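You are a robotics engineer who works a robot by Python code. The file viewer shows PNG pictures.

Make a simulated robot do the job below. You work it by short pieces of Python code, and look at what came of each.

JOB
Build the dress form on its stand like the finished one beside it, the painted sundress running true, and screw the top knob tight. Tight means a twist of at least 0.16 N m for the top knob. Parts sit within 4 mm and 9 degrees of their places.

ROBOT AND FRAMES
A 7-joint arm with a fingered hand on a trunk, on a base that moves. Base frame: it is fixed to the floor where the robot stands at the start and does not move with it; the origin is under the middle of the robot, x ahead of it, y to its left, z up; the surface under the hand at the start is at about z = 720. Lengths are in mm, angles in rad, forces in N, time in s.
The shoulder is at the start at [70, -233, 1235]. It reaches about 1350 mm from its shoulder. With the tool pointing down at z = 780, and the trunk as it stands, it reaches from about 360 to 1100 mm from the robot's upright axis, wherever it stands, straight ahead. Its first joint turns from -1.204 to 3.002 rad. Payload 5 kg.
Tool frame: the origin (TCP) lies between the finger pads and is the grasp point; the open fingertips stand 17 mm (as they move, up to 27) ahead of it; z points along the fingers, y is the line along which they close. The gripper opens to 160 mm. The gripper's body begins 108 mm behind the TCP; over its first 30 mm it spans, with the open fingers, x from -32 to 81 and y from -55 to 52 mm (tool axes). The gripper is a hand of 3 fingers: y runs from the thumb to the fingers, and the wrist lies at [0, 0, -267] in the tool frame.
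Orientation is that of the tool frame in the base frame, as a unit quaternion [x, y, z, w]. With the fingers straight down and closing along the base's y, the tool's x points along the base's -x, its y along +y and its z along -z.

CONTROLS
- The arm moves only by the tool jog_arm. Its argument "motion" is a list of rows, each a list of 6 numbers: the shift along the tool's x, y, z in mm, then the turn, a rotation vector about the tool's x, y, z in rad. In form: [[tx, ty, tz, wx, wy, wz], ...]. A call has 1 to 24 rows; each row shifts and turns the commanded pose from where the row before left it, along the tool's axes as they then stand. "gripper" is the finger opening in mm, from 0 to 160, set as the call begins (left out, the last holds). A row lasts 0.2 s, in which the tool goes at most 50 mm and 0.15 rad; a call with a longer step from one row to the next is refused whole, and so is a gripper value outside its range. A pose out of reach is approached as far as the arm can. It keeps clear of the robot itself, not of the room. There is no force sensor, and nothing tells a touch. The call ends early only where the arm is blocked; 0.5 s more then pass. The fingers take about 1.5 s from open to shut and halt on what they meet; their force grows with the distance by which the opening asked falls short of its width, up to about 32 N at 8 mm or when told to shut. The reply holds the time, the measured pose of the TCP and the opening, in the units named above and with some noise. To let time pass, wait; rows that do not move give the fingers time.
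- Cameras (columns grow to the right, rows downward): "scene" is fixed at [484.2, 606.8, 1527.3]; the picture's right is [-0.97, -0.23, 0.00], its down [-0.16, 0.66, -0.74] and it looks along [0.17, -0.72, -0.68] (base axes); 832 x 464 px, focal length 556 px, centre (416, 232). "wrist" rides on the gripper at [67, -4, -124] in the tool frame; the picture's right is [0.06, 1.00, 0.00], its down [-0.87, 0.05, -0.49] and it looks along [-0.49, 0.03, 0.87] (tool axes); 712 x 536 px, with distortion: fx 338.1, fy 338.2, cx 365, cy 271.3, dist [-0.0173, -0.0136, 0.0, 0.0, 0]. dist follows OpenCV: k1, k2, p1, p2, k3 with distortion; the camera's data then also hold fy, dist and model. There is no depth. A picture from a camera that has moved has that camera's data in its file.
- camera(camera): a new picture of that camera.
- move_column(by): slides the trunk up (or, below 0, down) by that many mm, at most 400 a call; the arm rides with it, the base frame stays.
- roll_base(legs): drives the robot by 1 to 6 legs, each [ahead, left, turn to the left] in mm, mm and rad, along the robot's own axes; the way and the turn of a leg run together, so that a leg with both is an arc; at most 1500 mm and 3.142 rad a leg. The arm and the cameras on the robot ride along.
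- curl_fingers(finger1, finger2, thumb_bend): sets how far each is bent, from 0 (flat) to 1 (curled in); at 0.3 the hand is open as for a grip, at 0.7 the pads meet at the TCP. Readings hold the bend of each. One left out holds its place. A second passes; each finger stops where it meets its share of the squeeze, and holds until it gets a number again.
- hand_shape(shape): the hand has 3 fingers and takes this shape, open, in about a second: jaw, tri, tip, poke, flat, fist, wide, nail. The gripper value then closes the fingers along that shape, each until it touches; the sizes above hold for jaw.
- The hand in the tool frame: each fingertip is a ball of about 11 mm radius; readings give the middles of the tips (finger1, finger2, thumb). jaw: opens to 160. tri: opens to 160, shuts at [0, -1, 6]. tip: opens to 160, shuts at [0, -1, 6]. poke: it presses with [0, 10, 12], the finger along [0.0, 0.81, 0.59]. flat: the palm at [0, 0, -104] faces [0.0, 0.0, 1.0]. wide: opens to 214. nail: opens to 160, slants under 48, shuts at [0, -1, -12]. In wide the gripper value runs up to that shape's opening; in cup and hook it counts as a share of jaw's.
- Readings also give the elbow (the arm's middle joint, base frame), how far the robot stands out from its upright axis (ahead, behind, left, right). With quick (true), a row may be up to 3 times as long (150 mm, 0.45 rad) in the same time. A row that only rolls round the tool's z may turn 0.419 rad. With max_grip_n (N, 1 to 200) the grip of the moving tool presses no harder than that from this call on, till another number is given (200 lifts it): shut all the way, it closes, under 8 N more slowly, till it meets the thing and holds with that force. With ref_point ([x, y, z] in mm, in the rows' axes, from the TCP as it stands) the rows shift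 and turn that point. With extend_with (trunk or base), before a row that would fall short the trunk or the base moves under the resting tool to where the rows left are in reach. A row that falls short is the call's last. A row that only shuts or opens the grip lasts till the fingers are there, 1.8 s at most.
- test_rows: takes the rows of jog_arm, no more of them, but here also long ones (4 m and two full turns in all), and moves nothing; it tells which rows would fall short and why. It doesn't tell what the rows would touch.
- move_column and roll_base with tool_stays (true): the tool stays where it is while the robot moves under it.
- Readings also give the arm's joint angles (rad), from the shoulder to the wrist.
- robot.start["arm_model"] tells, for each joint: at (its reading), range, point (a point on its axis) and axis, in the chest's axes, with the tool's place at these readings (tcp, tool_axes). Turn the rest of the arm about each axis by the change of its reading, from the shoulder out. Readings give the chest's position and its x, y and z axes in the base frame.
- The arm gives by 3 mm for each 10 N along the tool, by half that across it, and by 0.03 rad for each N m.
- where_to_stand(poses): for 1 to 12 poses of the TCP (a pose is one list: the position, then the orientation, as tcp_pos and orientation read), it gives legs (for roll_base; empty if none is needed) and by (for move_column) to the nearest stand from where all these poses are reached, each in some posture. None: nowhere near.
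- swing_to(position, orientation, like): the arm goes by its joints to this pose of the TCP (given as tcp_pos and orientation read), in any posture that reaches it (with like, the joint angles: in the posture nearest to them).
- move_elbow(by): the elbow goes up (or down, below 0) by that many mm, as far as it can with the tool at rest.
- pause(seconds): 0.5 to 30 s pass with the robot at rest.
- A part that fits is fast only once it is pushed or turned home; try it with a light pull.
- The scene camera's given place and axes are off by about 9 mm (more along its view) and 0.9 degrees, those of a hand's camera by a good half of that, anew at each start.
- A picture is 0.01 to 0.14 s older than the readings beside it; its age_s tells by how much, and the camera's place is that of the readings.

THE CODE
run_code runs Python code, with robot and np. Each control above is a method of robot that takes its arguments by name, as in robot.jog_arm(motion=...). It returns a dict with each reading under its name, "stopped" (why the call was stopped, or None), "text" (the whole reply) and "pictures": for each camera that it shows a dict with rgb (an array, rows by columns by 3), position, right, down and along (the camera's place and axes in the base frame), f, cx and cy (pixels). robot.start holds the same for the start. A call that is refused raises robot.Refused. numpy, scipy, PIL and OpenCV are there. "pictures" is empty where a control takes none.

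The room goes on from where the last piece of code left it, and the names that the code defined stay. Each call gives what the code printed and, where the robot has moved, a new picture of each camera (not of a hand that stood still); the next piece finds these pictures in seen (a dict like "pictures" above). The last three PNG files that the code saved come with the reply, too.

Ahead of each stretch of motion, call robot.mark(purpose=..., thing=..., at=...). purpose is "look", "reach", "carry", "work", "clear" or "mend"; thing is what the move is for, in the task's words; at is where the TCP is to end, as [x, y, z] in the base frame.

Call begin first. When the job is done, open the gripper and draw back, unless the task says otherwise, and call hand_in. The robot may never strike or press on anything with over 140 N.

Request:
begin()

```text
The code runs in /workdir/runs/start0.
time_s: 0.0
tcp_pos: [639.6, -351.3, 1054.1]
orientation: [0.0, 1.0, 0.002, 0.0]
width: 159.7
shape: jaw
bend: [0.3, 0.3, 0.3]
fingertips: [[14.7, 90.5, 7.2], [-15.0, 90.2, 6.4], [-0.3, -91.9, 5.4]]
joint angles: [-0.48, 2.487, 0.405, 2.124, -0.892, 0.506, 1.154]
elbow: [309.8, -559.7, 1623.6]
trunk travel left (down, up): [-625.0, 315.0]
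robot x, y, heading: [-1.3, 1.8, -0.005]
stands out: [702.0, 280.0, 280.0, 668.0]
chest position: [2.9, -5.2, 1233.8]
chest axes: [[1.0, 0.0, -0.0034], [0.0, 1.0, 0.0043], [0.0034, -0.0043, 1.0]]
at 0 s; pictures: scene, wrist
```

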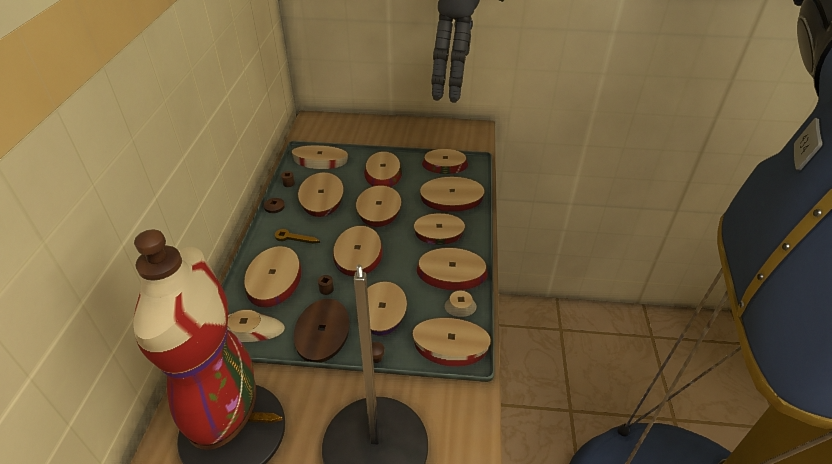

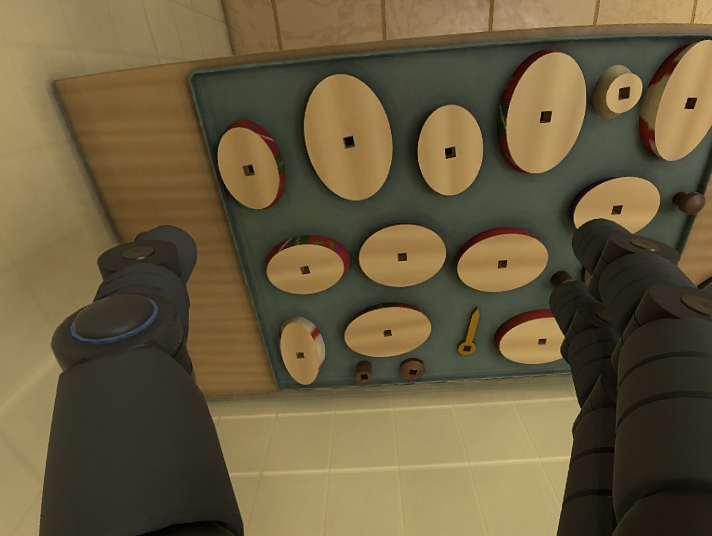

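```python
import numpy as np, cv2
from PIL import Image
print(robot.start.keys())
for k,v in robot.start.items():
    if k!='pictures': print(k, v)
for c,p in robot.start['pictures'].items():
    print(c,{k:v for k,v in p.items() if k!='rgb'})
S0=robot.start['pictures']['scene']; W0=robot.start['pictures']['wrist']
def crop(p,x0,y0,x1,y1,s,name):
    im=p['rgb'] if isinstance(p,dict) else p
    a=cv2.resize(im[y0:y1,x0:x1],None,fx=s,fy=s,interpolation=cv2.INTER_CUBIC)
    Image.fromarray(a).save(name)
crop(S0,110,210,330,464,4,'a.png')
crop(S0,210,130,510,400,4,'b.png')
crop(W0,180,20,712,400,2.5,'c.png')
```

```text
dict_keys(['stopped', 'text', 'time_s', 'tcp_pos', 'orientation', 'width', 'shape', 'bend', 'fingertips', 'joint angles', 'elbow', 'trunk travel left (down, up)', 'robot x, y, heading', 'stands out', 'chest position', 'chest axes', 'pictures', 'arm_model'])
stopped None
text time_s: 0.0
tcp_pos: [639.6, -351.3, 1054.1]
orientation: [0.0, 1.0, 0.002, 0.0]
width: 159.7
shape: jaw
bend: [0.3, 0.3, 0.3]
fingertips: [[14.7, 90.5, 7.2], [-15.0, 90.2, 6.4], [-0.3, -91.9, 5.4]]
joint angles: [-0.48, 2.487, 0.405, 2.124, -0.892, 0.506, 1.154]
elbow: [309.8, -559.7, 1623.6]
trunk travel left (down, up): [-625.0, 315.0]
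robot x, y, heading: [-1.3, 1.8, -0.005]
stands out: [702.0, 280.0, 280.0, 668.0]
chest position: [2.9, -5.2, 1233.8]
chest axes: [[1.0, 0.0, -0.0034], [0.0, 1.0, 0.0043], [0.0034, -0.0043, 1.0]]
time_s 0.0
tcp_pos [639.6, -351.3, 1054.1]
orientation [0.0, 1.0, 0.002, 0.0]
width 159.7
shape jaw
bend [0.3, 0.3, 0.3]
fingertips [[14.7, 90.5, 7.2], [-15.0, 90.2, 6.4], [-0.3, -91.9, 5.4]]
joint angles [-0.48, 2.487, 0.405, 2.124, -0.892, 0.506, 1.154]
elbow [309.8, -559.7, 1623.6]
trunk travel left (down, up) [-625.0, 315.0]
robot x, y, heading [-1.3, 1.8, -0.005]
stands out [702.0, 280.0, 280.0, 668.0]
chest position [2.9, -5.2, 1233.8]
chest axes [[1.0, 0.0, -0.0034], [0.0, 1.0, 0.0043], [0.0034, -0.0043, 1.0]]
arm_model {'at': [-0.47962, 2.48692, 0.40527, 2.12459, -0.89221, 0.50545, 1.15279], 'range': [[-1.15192, 2.96706], [-0.40143, 2.56563], [-2.56563, 2.56563], [0.03491, 2.51327], [-1.46608, 1.46608], [-2.00713, 2.00713], [-3.00197, 3.00197]], 'point': [[65.8, -139.9, 1.4], [65.8, -227.9, 1.8], [127.0, -329.9, 121.0], [304.9, -556.4, 391.3], [588.2, -321.9, 176.4], [630.4, -341.1, 94.4], [630.7, -341.5, 39.4]], 'axis': [[0.0, -1.0, 0.0043], [-0.8887, 0.002, 0.4584], [0.3636, -0.6059, 0.7076], [-0.0938, 0.7319, 0.6749], [0.7968, -0.3513, 0.4917], [0.4058, 0.9139, -0.0047], [0.0059, -0.0077, -1.0]], 'slides': [False, False, False, False, False, False, False], 'tcp': [632.0, -343.2, -172.4], 'tool_axes': [[-1.0, -0.0001, -0.0059], [0.0, 1.0, -0.0077], [0.0059, -0.0077, -1.0]]}
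scene {'position': array([ 484.2,  606.8, 1527.3]), 'right': array([-0.9722, -0.234 ,  0.    ]), 'down': array([-0.1582,  0.6574, -0.7367]), 'along': array([ 0.1724, -0.7163, -0.6762]), 'f': 556.3, 'cx': 416.0, 'cy': 232.0, 'age_s': 0.026}
wrist {'position': array([ 572.3, -356.2, 1178.3]), 'right': array([-0.0625,  0.9981,  0.0012]), 'down': array([0.8695, 0.0539, 0.491 ]), 'along': array([ 0.4899,  0.0317, -0.8711]), 'f': 338.1, 'cx': 365.0, 'cy': 271.3, 'fy': 338.2, 'dist': array([-0.0173, -0.0136,  0.    ,  0.    ,  0.    ]), 'model': 'radial', 'age_s': 0.046}
at 0 s; pictures: a.png, b.png, c.png
```

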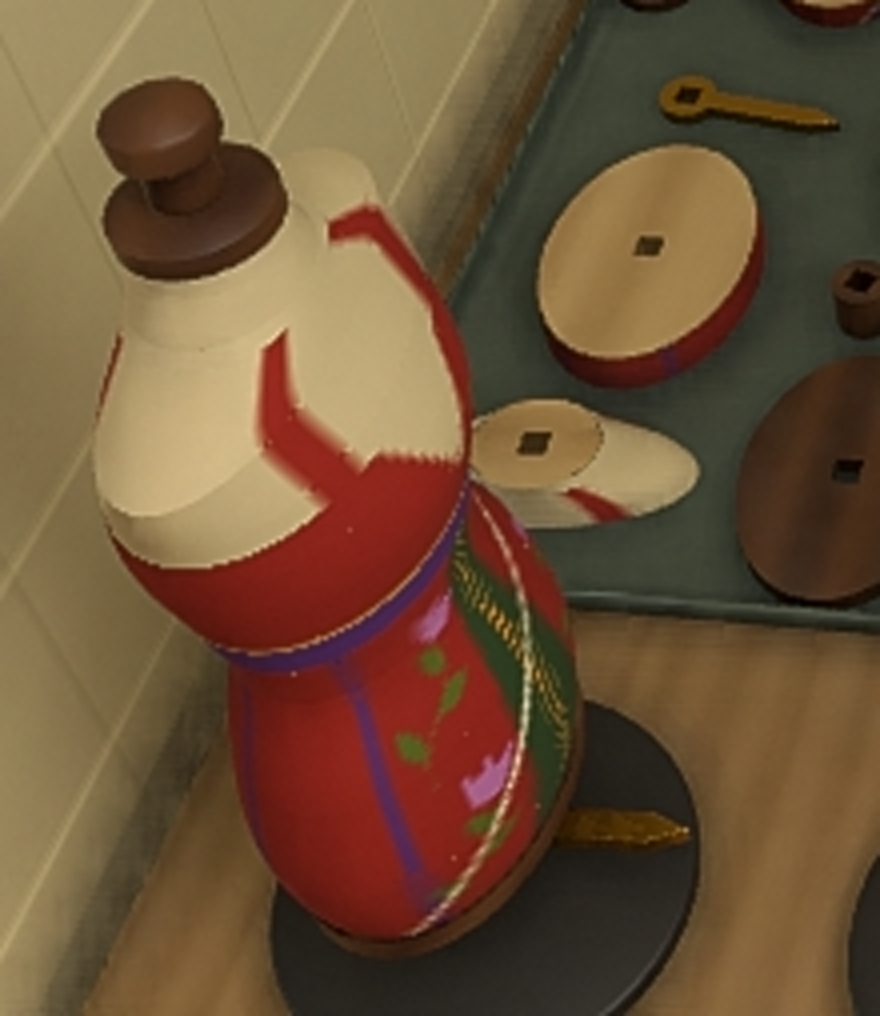

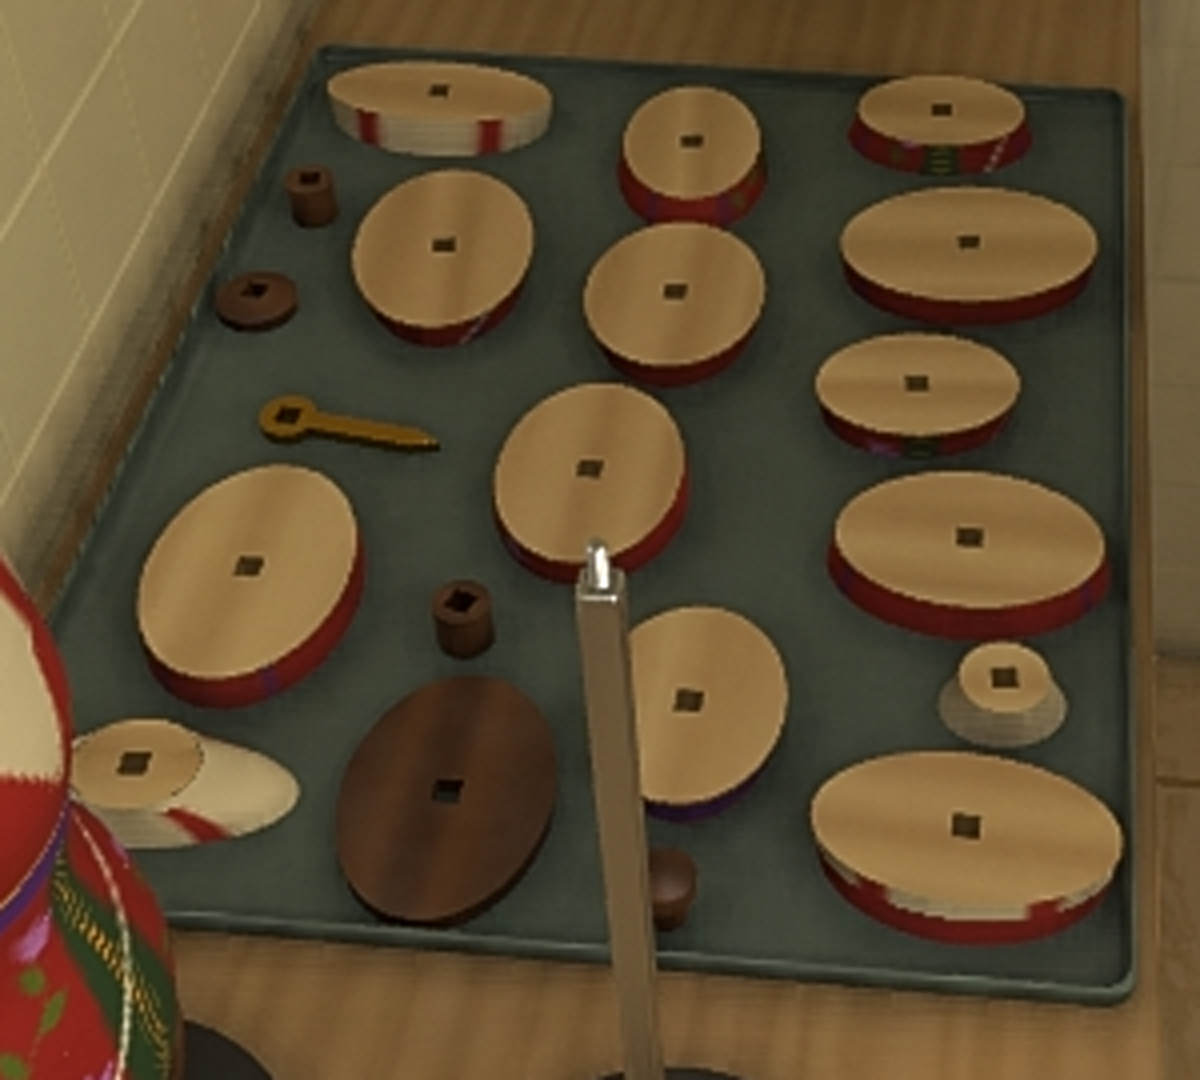

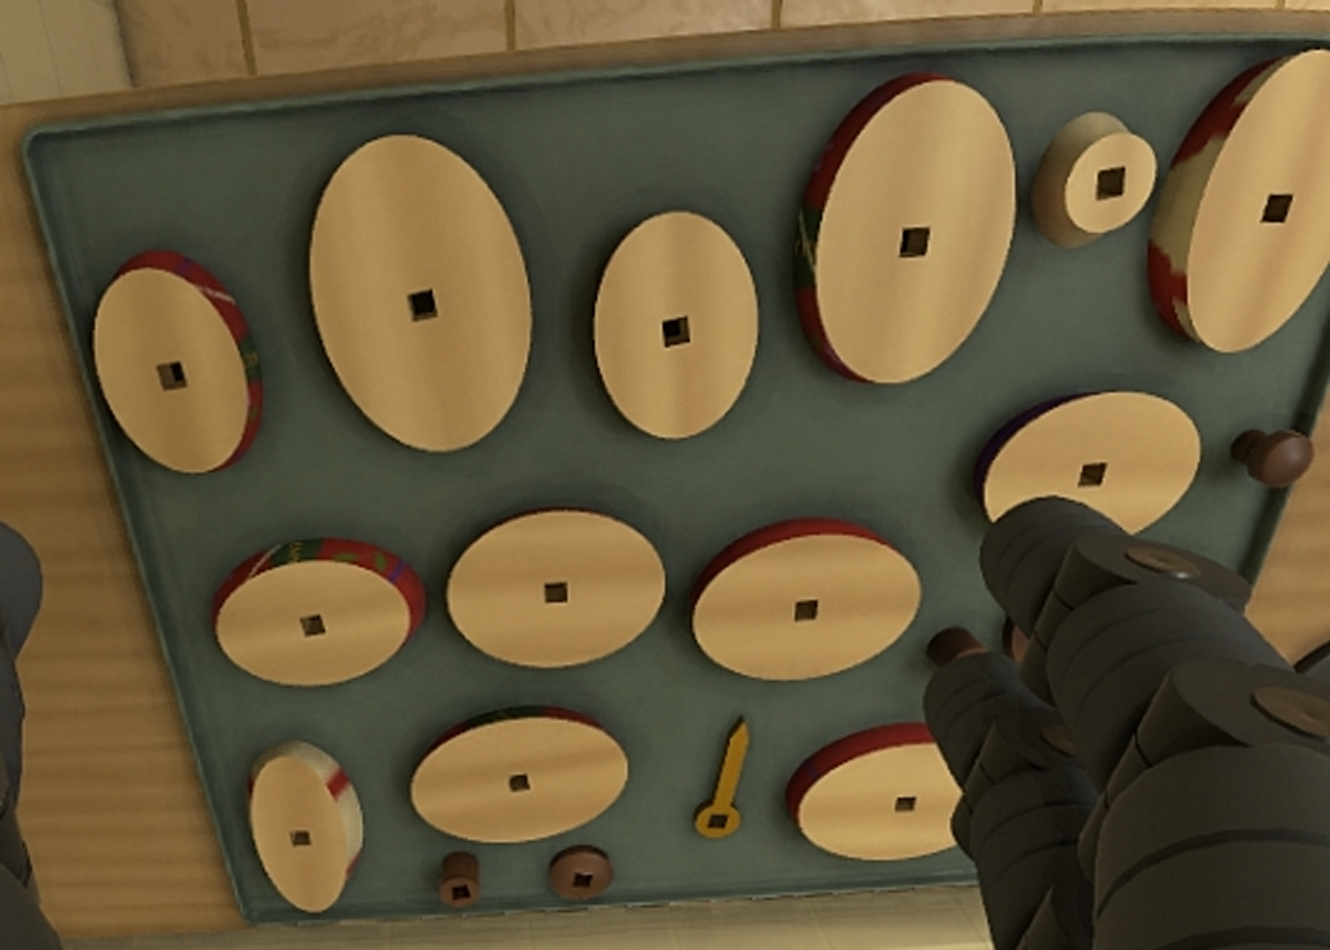

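```python
import time, datetime
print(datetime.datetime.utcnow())
from scipy.spatial.transform import Rotation as Rot
def avg(cam,n=8):
    ps=[]
    for i in range(n):
        r=robot.camera(camera=cam); ps.append(r['pictures'][cam])
    p=dict(ps[-1]); 
    p['rgbf']=np.mean([q['rgb'].astype(float) for q in ps],0)
    p['rgb']=np.clip(p['rgbf']+.5,0,255).astype(np.uint8)
    for k in ['position','right','down','along']:
        p[k]=np.mean([q[k] for q in ps],0)
    p['r']={k:v for k,v in r.items() if k not in('pictures','text')}
    return p
def camR(p): 
    M=np.array([p['right'],p['down'],p['along']],float).T
    u,s,vt=np.linalg.svd(M); return u@vt
def proj(p,X):
    X=np.atleast_2d(np.array(X,float)); c=(X-p['position'])@camR(p)
    x=c[:,0]/c[:,2]; y=c[:,1]/c[:,2]
    d=p.get('dist')
    if d is not None:
        r2=x*x+y*y; k=1+d[0]*r2+d[1]*r2*r2; x=x*k;y=y*k
    return np.c_[p['cx']+p['f']*x,p['cy']+p.get('fy',p['f'])*y]
def ray(p,uv):
    uv=np.atleast_2d(np.array(uv,float))
    x=(uv[:,0]-p['cx'])/p['f']; y=(uv[:,1]-p['cy'])/p.get('fy',p['f'])
    d=p.get('dist')
    if d is not None:
        x0,y0=x.copy(),y.copy()
        for i in range(20):
            r2=x*x+y*y; k=1+d[0]*r2+d[1]*r2*r2; x=x0/k;y=y0/k
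    v=np.c_[x,y,np.ones_like(x)]@camR(p).T
    return v/np.linalg.norm(v,axis=1)[:,None]
def onz(p,uv,z):
    v=ray(p,uv); t=(z-p['position'][2])/v[:,2]; return p['position']+v*t[:,None]
def tri(obs):
    A=np.zeros((3,3));b=np.zeros(3)
    for p,uv in obs:
        v=ray(p,uv)[0]; M=np.eye(3)-np.outer(v,v); A+=M;b+=M@p['position']
    X=np.linalg.solve(A,b)
    return X,[np.round(proj(p,X)[0]-np.array(uv),1) for p,uv in obs]
t0=time.time()
SA=avg('scene',12); WA=avg('wrist',12)
print(time.time()-t0, SA['r']['time_s'], WA['r'])
crop(SA,110,210,330,464,5,'a.png')
crop(SA,210,130,510,400,4,'b.png')
crop(SA,300,250,450,464,5,'c.png')
```

```text
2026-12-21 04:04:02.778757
Traceback (most recent call last):
  File "code2", line 46, in <module>
    print(time.time()-t0, SA['r']['time_s'], WA['r'])
                          ~~~~~~~^^^^^^^^^^
KeyError: 'time_s'
at 0 s; pictures: none, as the robot has not moved
```

```python
print(SA['r'], WA['r'])
print({k:v for k,v in WA.items() if k not in ('rgb','rgbf')})
crop(SA,110,210,330,464,5,'a.png')
crop(SA,210,130,510,400,4,'b.png')
crop(SA,300,250,450,464,5,'c.png')
```

```text
{'stopped': None, 'taken': ''} {'stopped': None, 'taken': ''}
{'position': array([ 572.3, -356.2, 1178.3]), 'right': array([-0.0625,  0.9981,  0.0012]), 'down': array([0.8695, 0.0539, 0.491 ]), 'along': array([ 0.4899,  0.0317, -0.8711]), 'f': 338.1, 'cx': 365.0, 'cy': 271.3, 'fy': 338.2, 'dist': array([-0.0173, -0.0136,  0.    ,  0.    ,  0.    ]), 'model': 'radial', 'age_s': 0.046, 'r': {'stopped': None, 'taken': ''}}
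at 0 s; pictures: a.png, b.png, c.png
```

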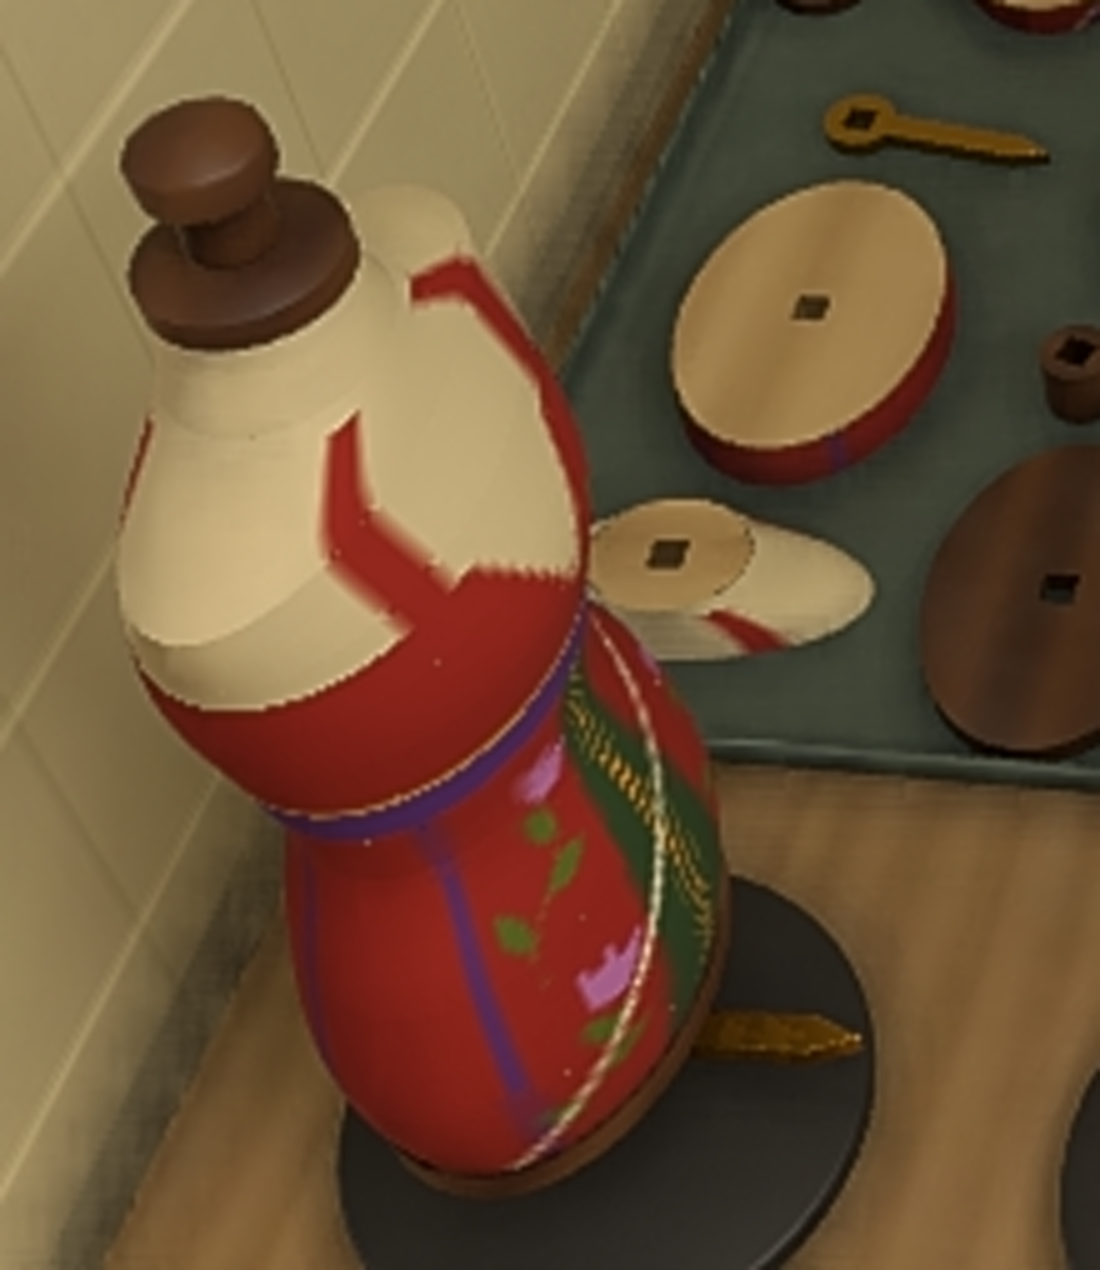

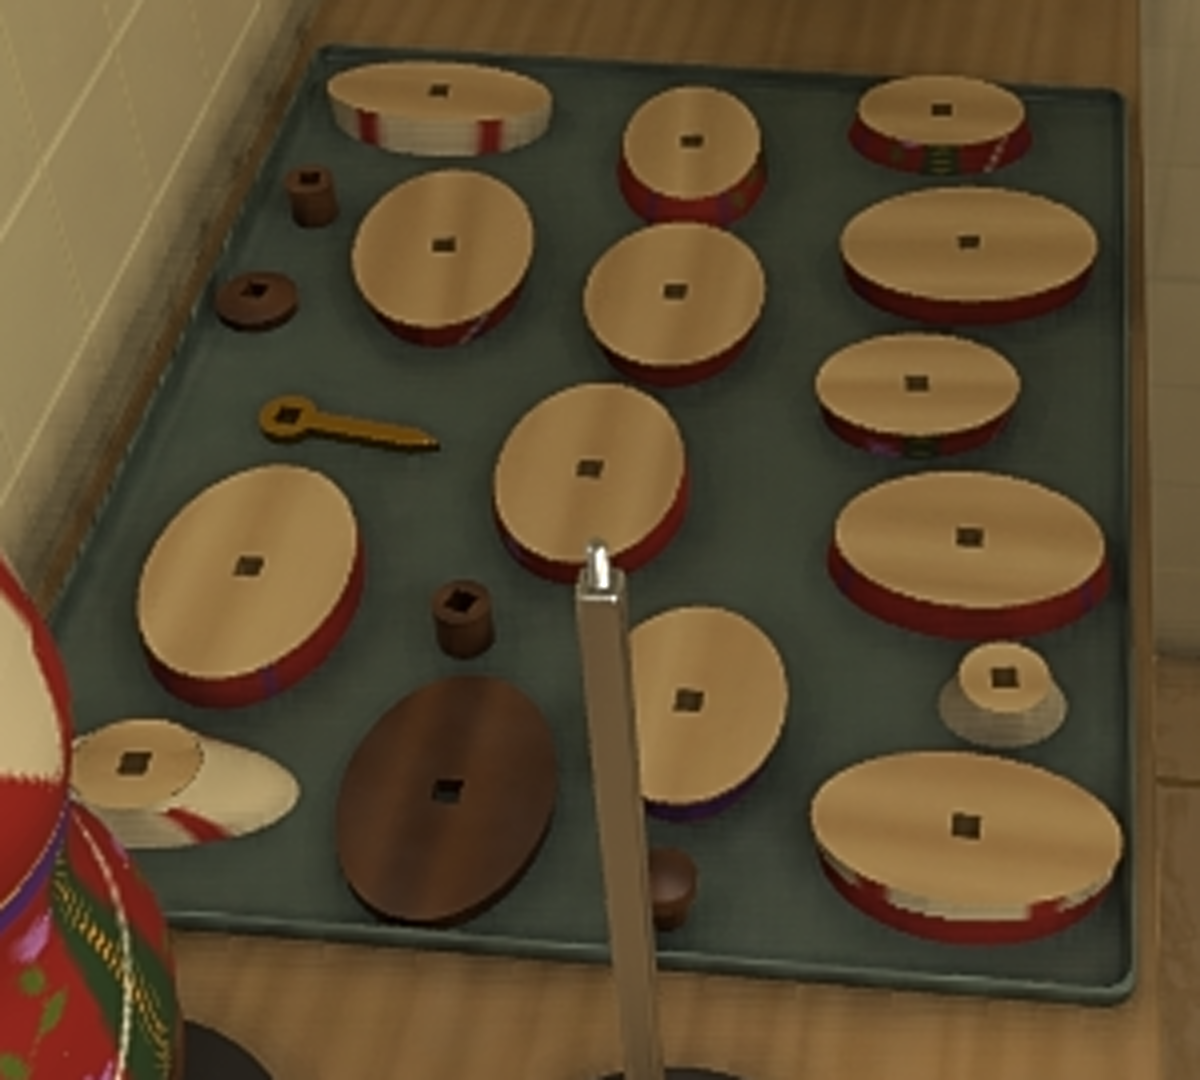

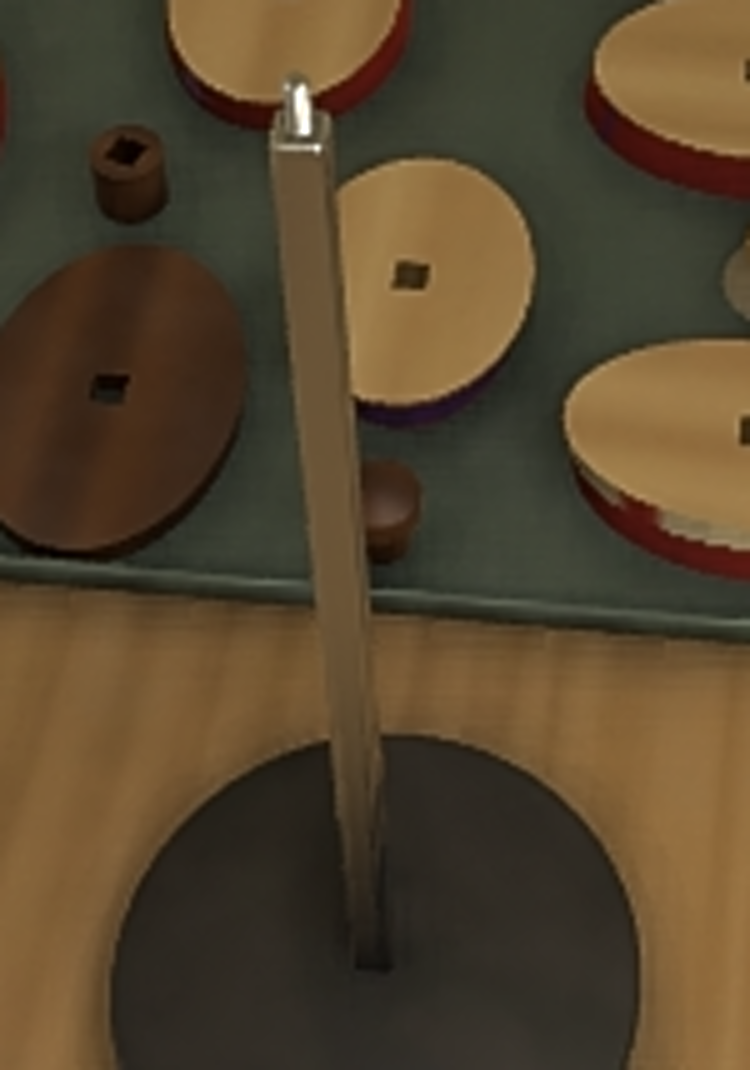

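```python
def sb(X,Y): return (210+(X+.5)/4-.5,130+(Y+.5)/4-.5)
def wc(X,Y): return (180+(X+.5)/2.5-.5,20+(Y+.5)/2.5-.5)
pts={'A':((941,110),(173,375)),'B':((969,242),(423,304)),'C':((917,383),(676,331)),'D':((969,537),(914,242)),'N':((1004,678),(1110,183)),'E':((965,826),(1277,208)),
'F':((692,141),(313,625)),'G':((675,291),(556,592)),'H':((590,468),(806,609)),'I':((688,700),(1092,474)),'J':((439,90),(300,838)),'K':((443,245),(518,782)),'L':((248,566),(905,803)),
'sp1':((309,178),(460,890)),'cap':((254,290),(583,879)),'ptr':((288,415),(718,821)),'ptip':((440,446),(743,716))}
for k,(a,b) in pts.items():
    X,e=tri([(SA,sb(*a)),(WA,wc(*b))]); print(k,X.round(1),e)
for k,a in {'M':(134,763),'P':(447,790),'sp2':(461,599),'knob':(668,875)}.items(): print(k,onz(SA,sb(*a),745))
print('stand',onz(SA,(300+373/5,250+962/5),730))
print('ref',onz(SA,(231,428),730))
print(np.abs(SA['rgb'].astype(int)-S0['rgb']).mean())
```

```text
A [ 677.2 -494.5  749.4] [array([0., 0.]), array([0. , 0.1])]
B [ 636.2 -371.   750. ] [array([0.1, 0. ]), array([-0. ,  0.2])]
C [ 640.6 -247.6  750.1] [array([0., 0.]), array([-0.,  0.])]
D [ 593.1 -143.5  750.3] [array([-0., -0.]), array([ 0., -0.])]
N [560.7 -59.4 750. ] [array([-0., -0.]), array([ 0., -0.])]
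E [562.3  27.  750.9] [array([-0., -0.]), array([ 0., -0.])]
F [ 815.2 -427.7  750.2] [array([-0.2, -0.1]), array([ 0.1, -0.3])]
G [ 785.  -289.7  751. ] [array([-0.1, -0.1]), array([ 0. , -0.2])]
H [ 786.8 -145.2  751.6] [array([-0.1, -0. ]), array([ 0. , -0.1])]
I [696.9 -11.9 751.5] [array([0., 0.]), array([-0.,  0.])]
J [ 979.4 -440.2  752.1] [array([-0.1, -0.2]), array([ 0.1, -0.3])]
K [ 923.1 -298.2  751.2] [array([-0.1, -0.1]), array([ 0. , -0.3])]
L [924.7 -41.8 752.7] [array([-0.1, -0.1]), array([ 0. , -0.2])]
sp1 [1015.9 -330.2  758. ] [array([0., 0.]), array([-0. ,  0.1])]
cap [1013.5 -243.1  744.9] [array([-0., -0.]), array([ 0., -0.])]
ptr [ 956.9 -157.1  740.9] [array([-0.3, -0.2]), array([ 0.1, -0.4])]
ptip [ 873.3 -157.7  736.2] [array([-0.1, -0.1]), array([ 0. , -0.2])]
M [[927.40587823  75.10251797 745.        ]]
P [[787.22379643  56.70869559 745.        ]]
sp2 [[821.05848156 -51.66826996 745.        ]]
knob [[680.28169286  77.11838459 745.        ]]
stand [[638.60479733 230.85841192 730.        ]]
ref [[859.07592219 260.16163621 730.        ]]
0.5946384905503979
at 0 s; pictures: none, as the robot has not moved
```

```python
def rect(p,z,x0,x1,y0,y1,s=2,key='rgb'):
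    # picture: up = +x, left = +y
    xs=np.arange(x1,x0,-1/s); ys=np.arange(y1,y0,-1/s)
    X,Y=np.meshgrid(xs,ys,indexing='ij')
    P=np.c_[X.ravel(),Y.ravel(),np.full(X.size,z)]
    uv=proj(p,P).astype(np.float32)
    c=(P-p['position'])@camR(p)
    bad=(c[:,2]<=0)|(np.hypot(c[:,0],c[:,1])/np.abs(c[:,2])>1.6)
    uv[bad]=-10
    return cv2.remap(p[key],uv[:,0].reshape(X.shape),uv[:,1].reshape(X.shape),cv2.INTER_CUBIC)
def save(a,n): Image.fromarray(a).save(n)
ra=rect(SA,751,470,1080,-580,180,1.6); rb=rect(WA,751,470,1080,-580,180,1.6)
save(ra,'a.png'); save(rb,'b.png')
```

```text
at 0 s; pictures: a.png, b.png
```

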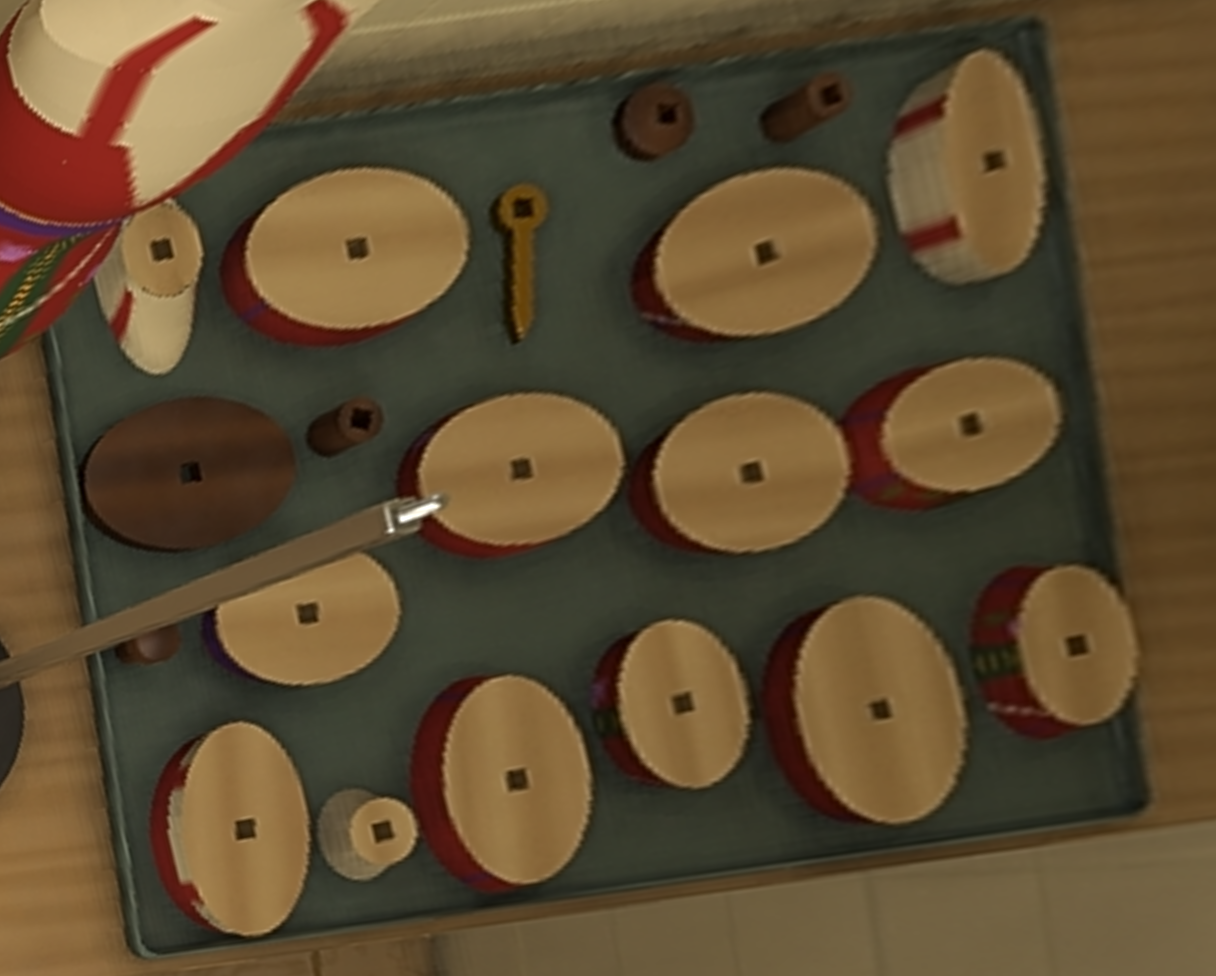

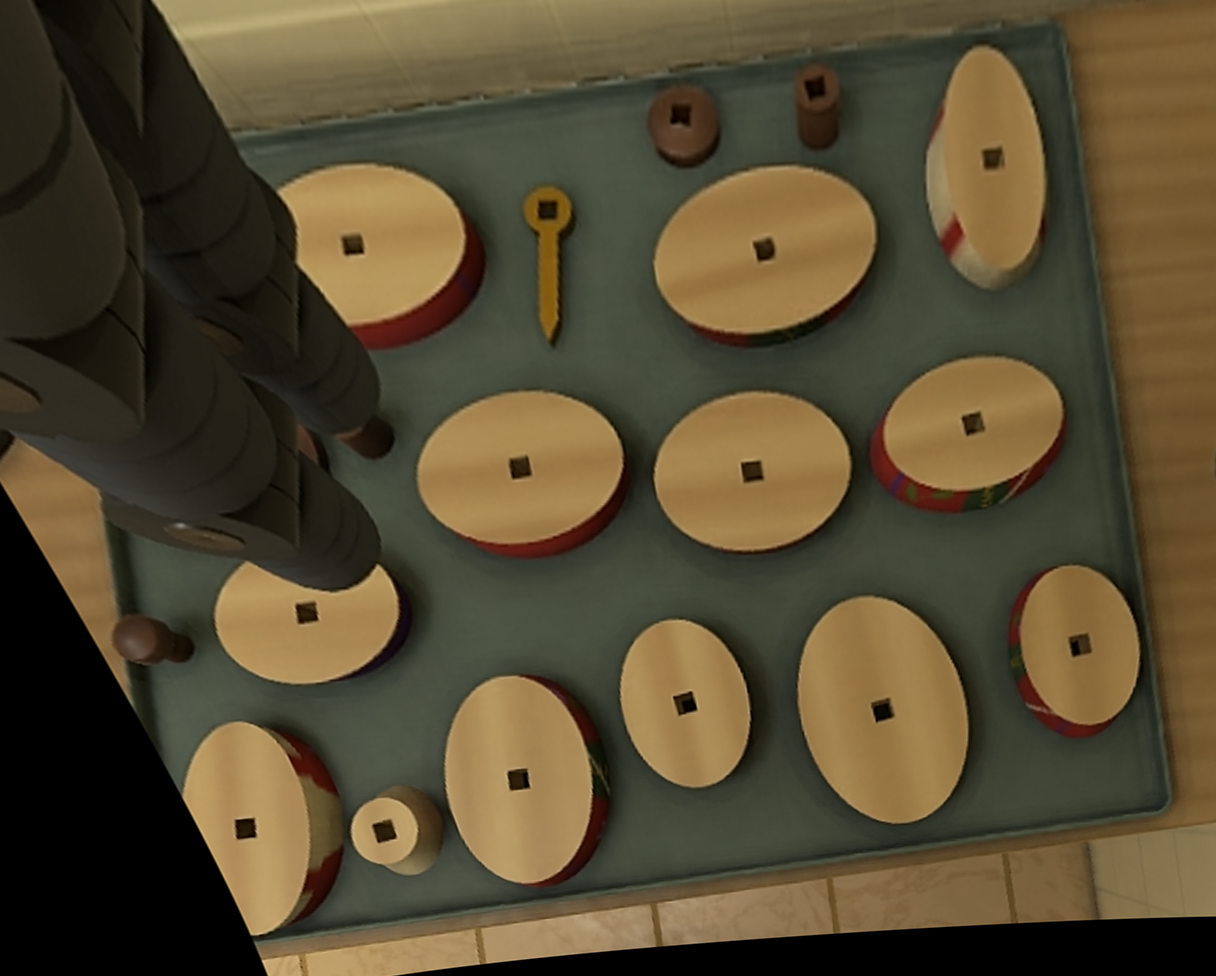

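```python
from scipy.optimize import least_squares
from scipy.ndimage import map_coordinates
def samp(p,X,key='rgbf'):
    uv=proj(p,X); im=p.get(key,p['rgb']).astype(float)
    return np.stack([map_coordinates(im[...,c],[uv[:,1],uv[:,0]],order=1,mode='nearest') for c in range(3)],-1)
def ell(q,t):
    cx,cy,a,b,th=q
    x=a*np.cos(t);y=b*np.sin(t)
    return np.c_[cx+x*np.cos(th)-y*np.sin(th),cy+x*np.sin(th)+y*np.cos(th)]
def elldist(q,P):
    cx,cy,a,b,th=q
    d=P-[cx,cy]; x=d[:,0]*np.cos(th)+d[:,1]*np.sin(th); y=-d[:,0]*np.sin(th)+d[:,1]*np.cos(th)
    f=np.sqrt((x/a)**2+(y/b)**2); g=np.sqrt((x/a/a)**2+(y/b/b)**2)/np.maximum(f,1e-9)
    return (f-1)/np.maximum(g,1e-9)
def fit_top(p,q,z,w=(7,3),n=120,ret=False):
    q=np.array(q,float)
    for W in w:
        t=np.linspace(0,2*np.pi,n,endpoint=False); E=ell(q,t); T=ell(q,t+1e-3)-E; Nn=np.c_[T[:,1],-T[:,0]]; Nn/=np.linalg.norm(Nn,axis=1)[:,None]
        s=np.arange(-W,W+.01,.1); P=[]
        for e,nn in zip(E,Nn):
            X=np.c_[e+s[:,None]*nn,np.full(len(s),z)]; uv=proj(p,X)
            if uv.min()<1 or uv[:,0].max()>p['rgb'].shape[1]-2 or uv[:,1].max()>p['rgb'].shape[0]-2: continue
            c=samp(p,X); g=c[:,1]+0.3*c[:,0]
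            hi=g[:5].mean(); lo=g[-5:].mean()
            if hi-lo<35 or hi<140: continue
            m=(hi+lo)/2; i=np.argmax(g<m)
            P.append(e+nn*(s[i-1]+.1*(g[i-1]-m)/(g[i-1]-g[i])))
        P=np.array(P)
        r=least_squares(lambda q:elldist(q,P),q,loss='cauchy',f_scale=.5); q=r.x
    e=elldist(q,P)
    if ret: return q,P[np.abs(e)<1]
    return q,len(P),np.median(np.abs(e))
def r2w(u,v): return 1080-v/1.6,180-u/1.6
init={'A':(1077,645,50,39,5),'B':(882,710,71,53,10),'C':(685,703,52,40,10),'D':(518,779,66,46,5),'N':(384,831,21,21,0),'E':(245,829,66,40,3),
'F':(972,424,57,41,107),'G':(752,471,61,50,98),'H':(520,468,65,47,98),'I':(307,613,58,45,95),'J':(992,159,69,33,7),'K':(765,250,70,51,107),'L':(355,246,70,50,97)}
EL={}
for k,(u,v,a,b,th) in init.items():
    q0=[*r2w(u,v),a,b,np.radians(th)]
    for nm,p in (('S',SA),('W',WA)):
        q,n,e=fit_top(p,q0,751); EL[k,nm]=q
        print(k,nm,q[:4].round(1),np.degrees(q[4]).round(1),n,round(e,2))
```

```text
A S [ 672.9 -495.    46.1   35. ] 3.7 22 0.18
A W [ 677.1 -494.8   50.4   36.7] 11.6 120 0.08
B S [ 636.5 -369.7   72.2   51.5] 15.2 88 0.22
B W [ 636.6 -371.6   72.2   51.4] 15.9 120 0.08
C S [ 640.4 -246.8   53.3   39.8] 14.6 114 0.17
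C W [ 640.6 -248.1   53.3   39.5] 15.4 120 0.07
D S [ 592.9 -142.8   65.3   45.7] 7.5 120 0.14
D W [ 593.1 -143.8   65.3   45.6] 8.5 120 0.08
N S [560.6 -59.4  20.9  21.2] 49.3 103 0.14
N W [560.9 -60.   20.8  20.9] -6.8 119 0.09
E S [562.1  26.9  67.   39.8] 5.0 100 0.19
E W [562.4  26.7  67.   39.6] 6.0 82 0.09
F S [ 814.8 -426.7   56.6   40.4] 105.0 59 0.19
F W [ 815.6 -428.    56.8   40.4] 104.8 120 0.1
G S [ 785.  -289.4   61.6   49.4] 100.0 97 0.19
G W [ 785.7 -290.    61.7   49.3] 98.8 120 0.11
H S [ 787.1 -145.3   64.6   46.9] 100.0 117 0.19
H W [ 788.  -144.8   64.7   47.1] 99.2 120 0.09
I S [696.6 -12.2  57.5  44.1] 98.4 84 0.18
I W [697.4 -11.5  57.7  44.3] 96.9 91 0.08
J S [ 979.8 -440.4   69.4   31. ] 6.5 38 0.29
J W [ 981.5 -440.8   70.1   31. ] 6.9 92 0.14
K S [ 922.8 -298.2   70.8   50.2] 107.0 98 0.19
K W [ 924.2 -298.    70.7   50.5] 106.3 120 0.09
L S [925.1 -42.8  70.2  49.7] 98.5 120 0.15
L W [927.3 -40.7  70.1  49.9] 97.3 76 0.13
at 0 s; pictures: none, as the robot has not moved
```

```python
def tile(p,cs,h=22,s=8,name='a.png',cols=4,g=1.0):
    ims=[]
    for (u,v) in cs:
        u=int(round(u));v=int(round(v))
        im=np.pad(p['rgbf'],((h,h),(h,h),(0,0)))[v:v+2*h,u:u+2*h]
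        im=255*(np.clip(im,0,255)/255)**g
        ims.append(np.clip(cv2.resize(im,None,fx=s,fy=s,interpolation=cv2.INTER_CUBIC),0,255).astype(np.uint8))
    while len(ims)%cols: ims.append(ims[0]*0)
    save(np.vstack([np.hstack(ims[i:i+cols]) for i in range(0,len(ims),cols)]),name)
tile(SA,[sb(311,195),sb(462,615),sb(256,298),sb(668,885),sb(320,420),(360,275),(265,418),(152,255)],name='a.png',g=.7)
tile(WA,[wc(460,880),wc(955,650),wc(581,872),wc(1272,457),wc(718,810),wc(1100,183),wc(423,304),wc(676,331)],name='b.png',g=.7)
# stand base circle and rod
for z in (722,730,736):
    print(z,onz(SA,[(300+111/5,250+985/5),(300+640/5,250+985/5),(300+390/5,250+735/5),(300+373/5,250+970/5)],z).round(1))
save(np.hstack([rect(SA,730,520,1000,130,340,2)]),'c.png')
```

```text
722 [[714.8 252.5 722. ]
 [559.9 215.2 722. ]
 [656.9 152.  722. ]
 [639.4 229.5 722. ]]
730 [[712.5 256.  730. ]
 [559.1 219.1 730. ]
 [655.2 156.5 730. ]
 [637.9 233.3 730. ]]
736 [[710.8 258.7 736. ]
 [558.5 222.  736. ]
 [653.9 159.9 736. ]
 [636.7 236.1 736. ]]
at 0 s; pictures: a.png, b.png, c.png
```

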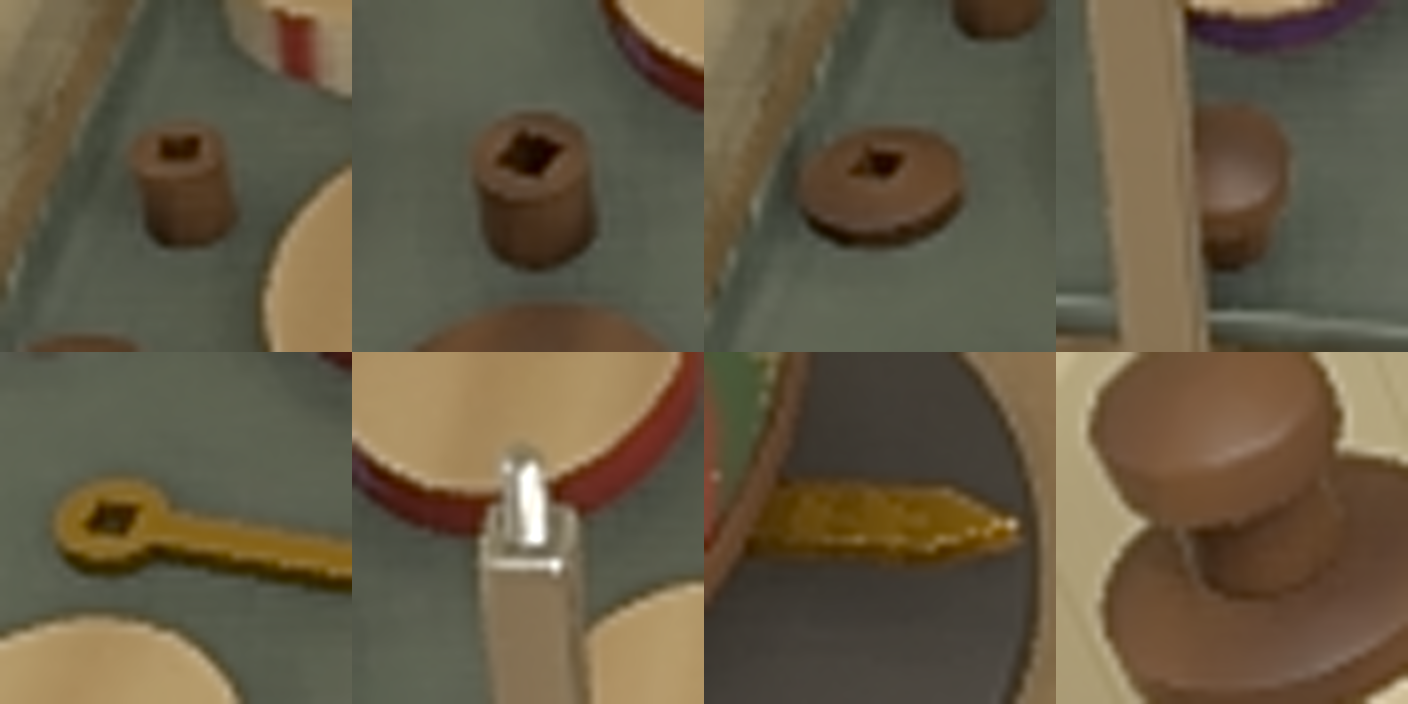

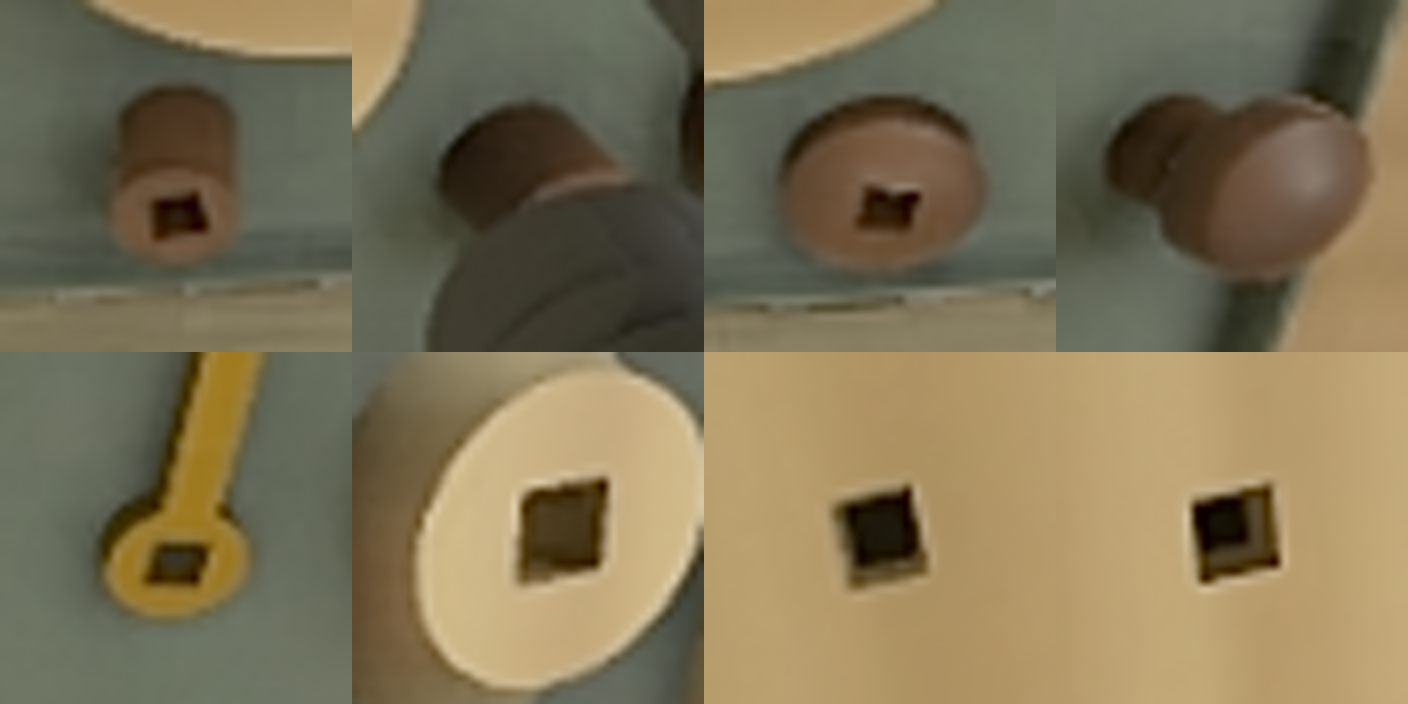

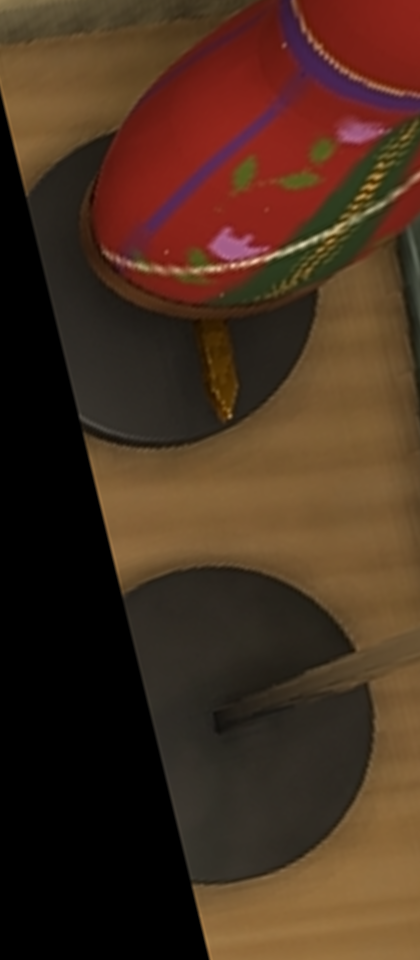

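```python
def overlay(p,curves,box,s,name=None,g=.75):
    x0,y0,x1,y1=box
    im=255*(np.clip(p.get('rgbf',p['rgb'])[y0:y1,x0:x1],0,255)/255)**g
    a=np.clip(cv2.resize(im,None,fx=s,fy=s,interpolation=cv2.INTER_CUBIC),0,255).astype(np.uint8).copy()
    for C in curves:
        col=(0,255,255)
        if isinstance(C,tuple): C,col=C
        uv=(proj(p,C)-[x0,y0]+.5)*s-.5
        if len(uv)==1: cv2.circle(a,tuple(np.round(uv[0]).astype(int)),2,col,-1)
        else: cv2.polylines(a,[np.round(uv*16).astype(np.int32)],False,col,1,cv2.LINE_AA,4)
    if name: save(a,name)
    return a
TT=np.linspace(0,2*np.pi,91)
def E3(cx,cy,z,a,b=None,th=0): return np.c_[ell([cx,cy,a,b or a,np.radians(th)],TT),np.full(len(TT),z)]
def SQ(cx,cy,z,w,th):
    t=np.radians(th+45+90*np.arange(5)); return np.c_[cx+w/2**.5*np.cos(t),cy+w/2**.5*np.sin(t),np.full(5,z)]
def vline(p,uv,xy):
    v=ray(p,uv)[0]; t=(np.array(xy)-p['position'][:2])@v[:2]/(v[:2]@v[:2]); return p['position']+v*t
print('rod shoulder',vline(SA,(360.4,275.8),(637,229)),'tip',vline(SA,(359.2,266),(637,229)))
print('knob ref',vline(SA,(110+200/5,210+140/5),(855,260)))
a=overlay(SA,[E3(1015.9,-330.2,758,14),E3(1015.9,-330.2,726,14),E3(1013.5,-243.1,727,22),E3(1013.5,-243.1,733,22)],(255,165,305,220),10)
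c=onz(SA,sb(461,599),758)[0];print(c)
b=overlay(SA,[E3(c[0],c[1],758,14),E3(c[0],c[1],726,14)],(300,255,350,310),10)
d=overlay(WA,[E3(1015.9,-330.2,758,14),E3(1015.9,-330.2,726,14),E3(c[0],c[1],758,14),E3(c[0],c[1],726,14)],(340,345,390,400),10)
e=overlay(WA,[E3(c[0],c[1],758,14),E3(c[0],c[1],726,14)],(540,255,590,310),10)
save(np.vstack([np.hstack([a,b]),np.hstack([d,e])]),'a.png')
cur=[]
for k,bot in {'F':(65.3,45.6),'A':(56.8,40.4),'D':(70.1,49.8),'L':(72.2,51.4),'J':(67,39.7)}.items():
    q=EL[k,'W']; cur+=[E3(q[0],q[1],726,*bot,np.degrees(q[4]))]
overlay(WA,cur,(180,20,712,400),2.5,'b.png')
overlay(SA,cur,(210,130,510,400),4,'c.png')
```

```text
rod shoulder [ 635.88818442  228.55412789 1094.14899756] tip [ 636.10938551  228.64223213 1109.12964444]
knob ref [ 854.16743252  259.1140773  1129.07005806]
[815.46067987 -40.72606428 758.        ]
at 0 s; pictures: a.png, b.png, c.png
```

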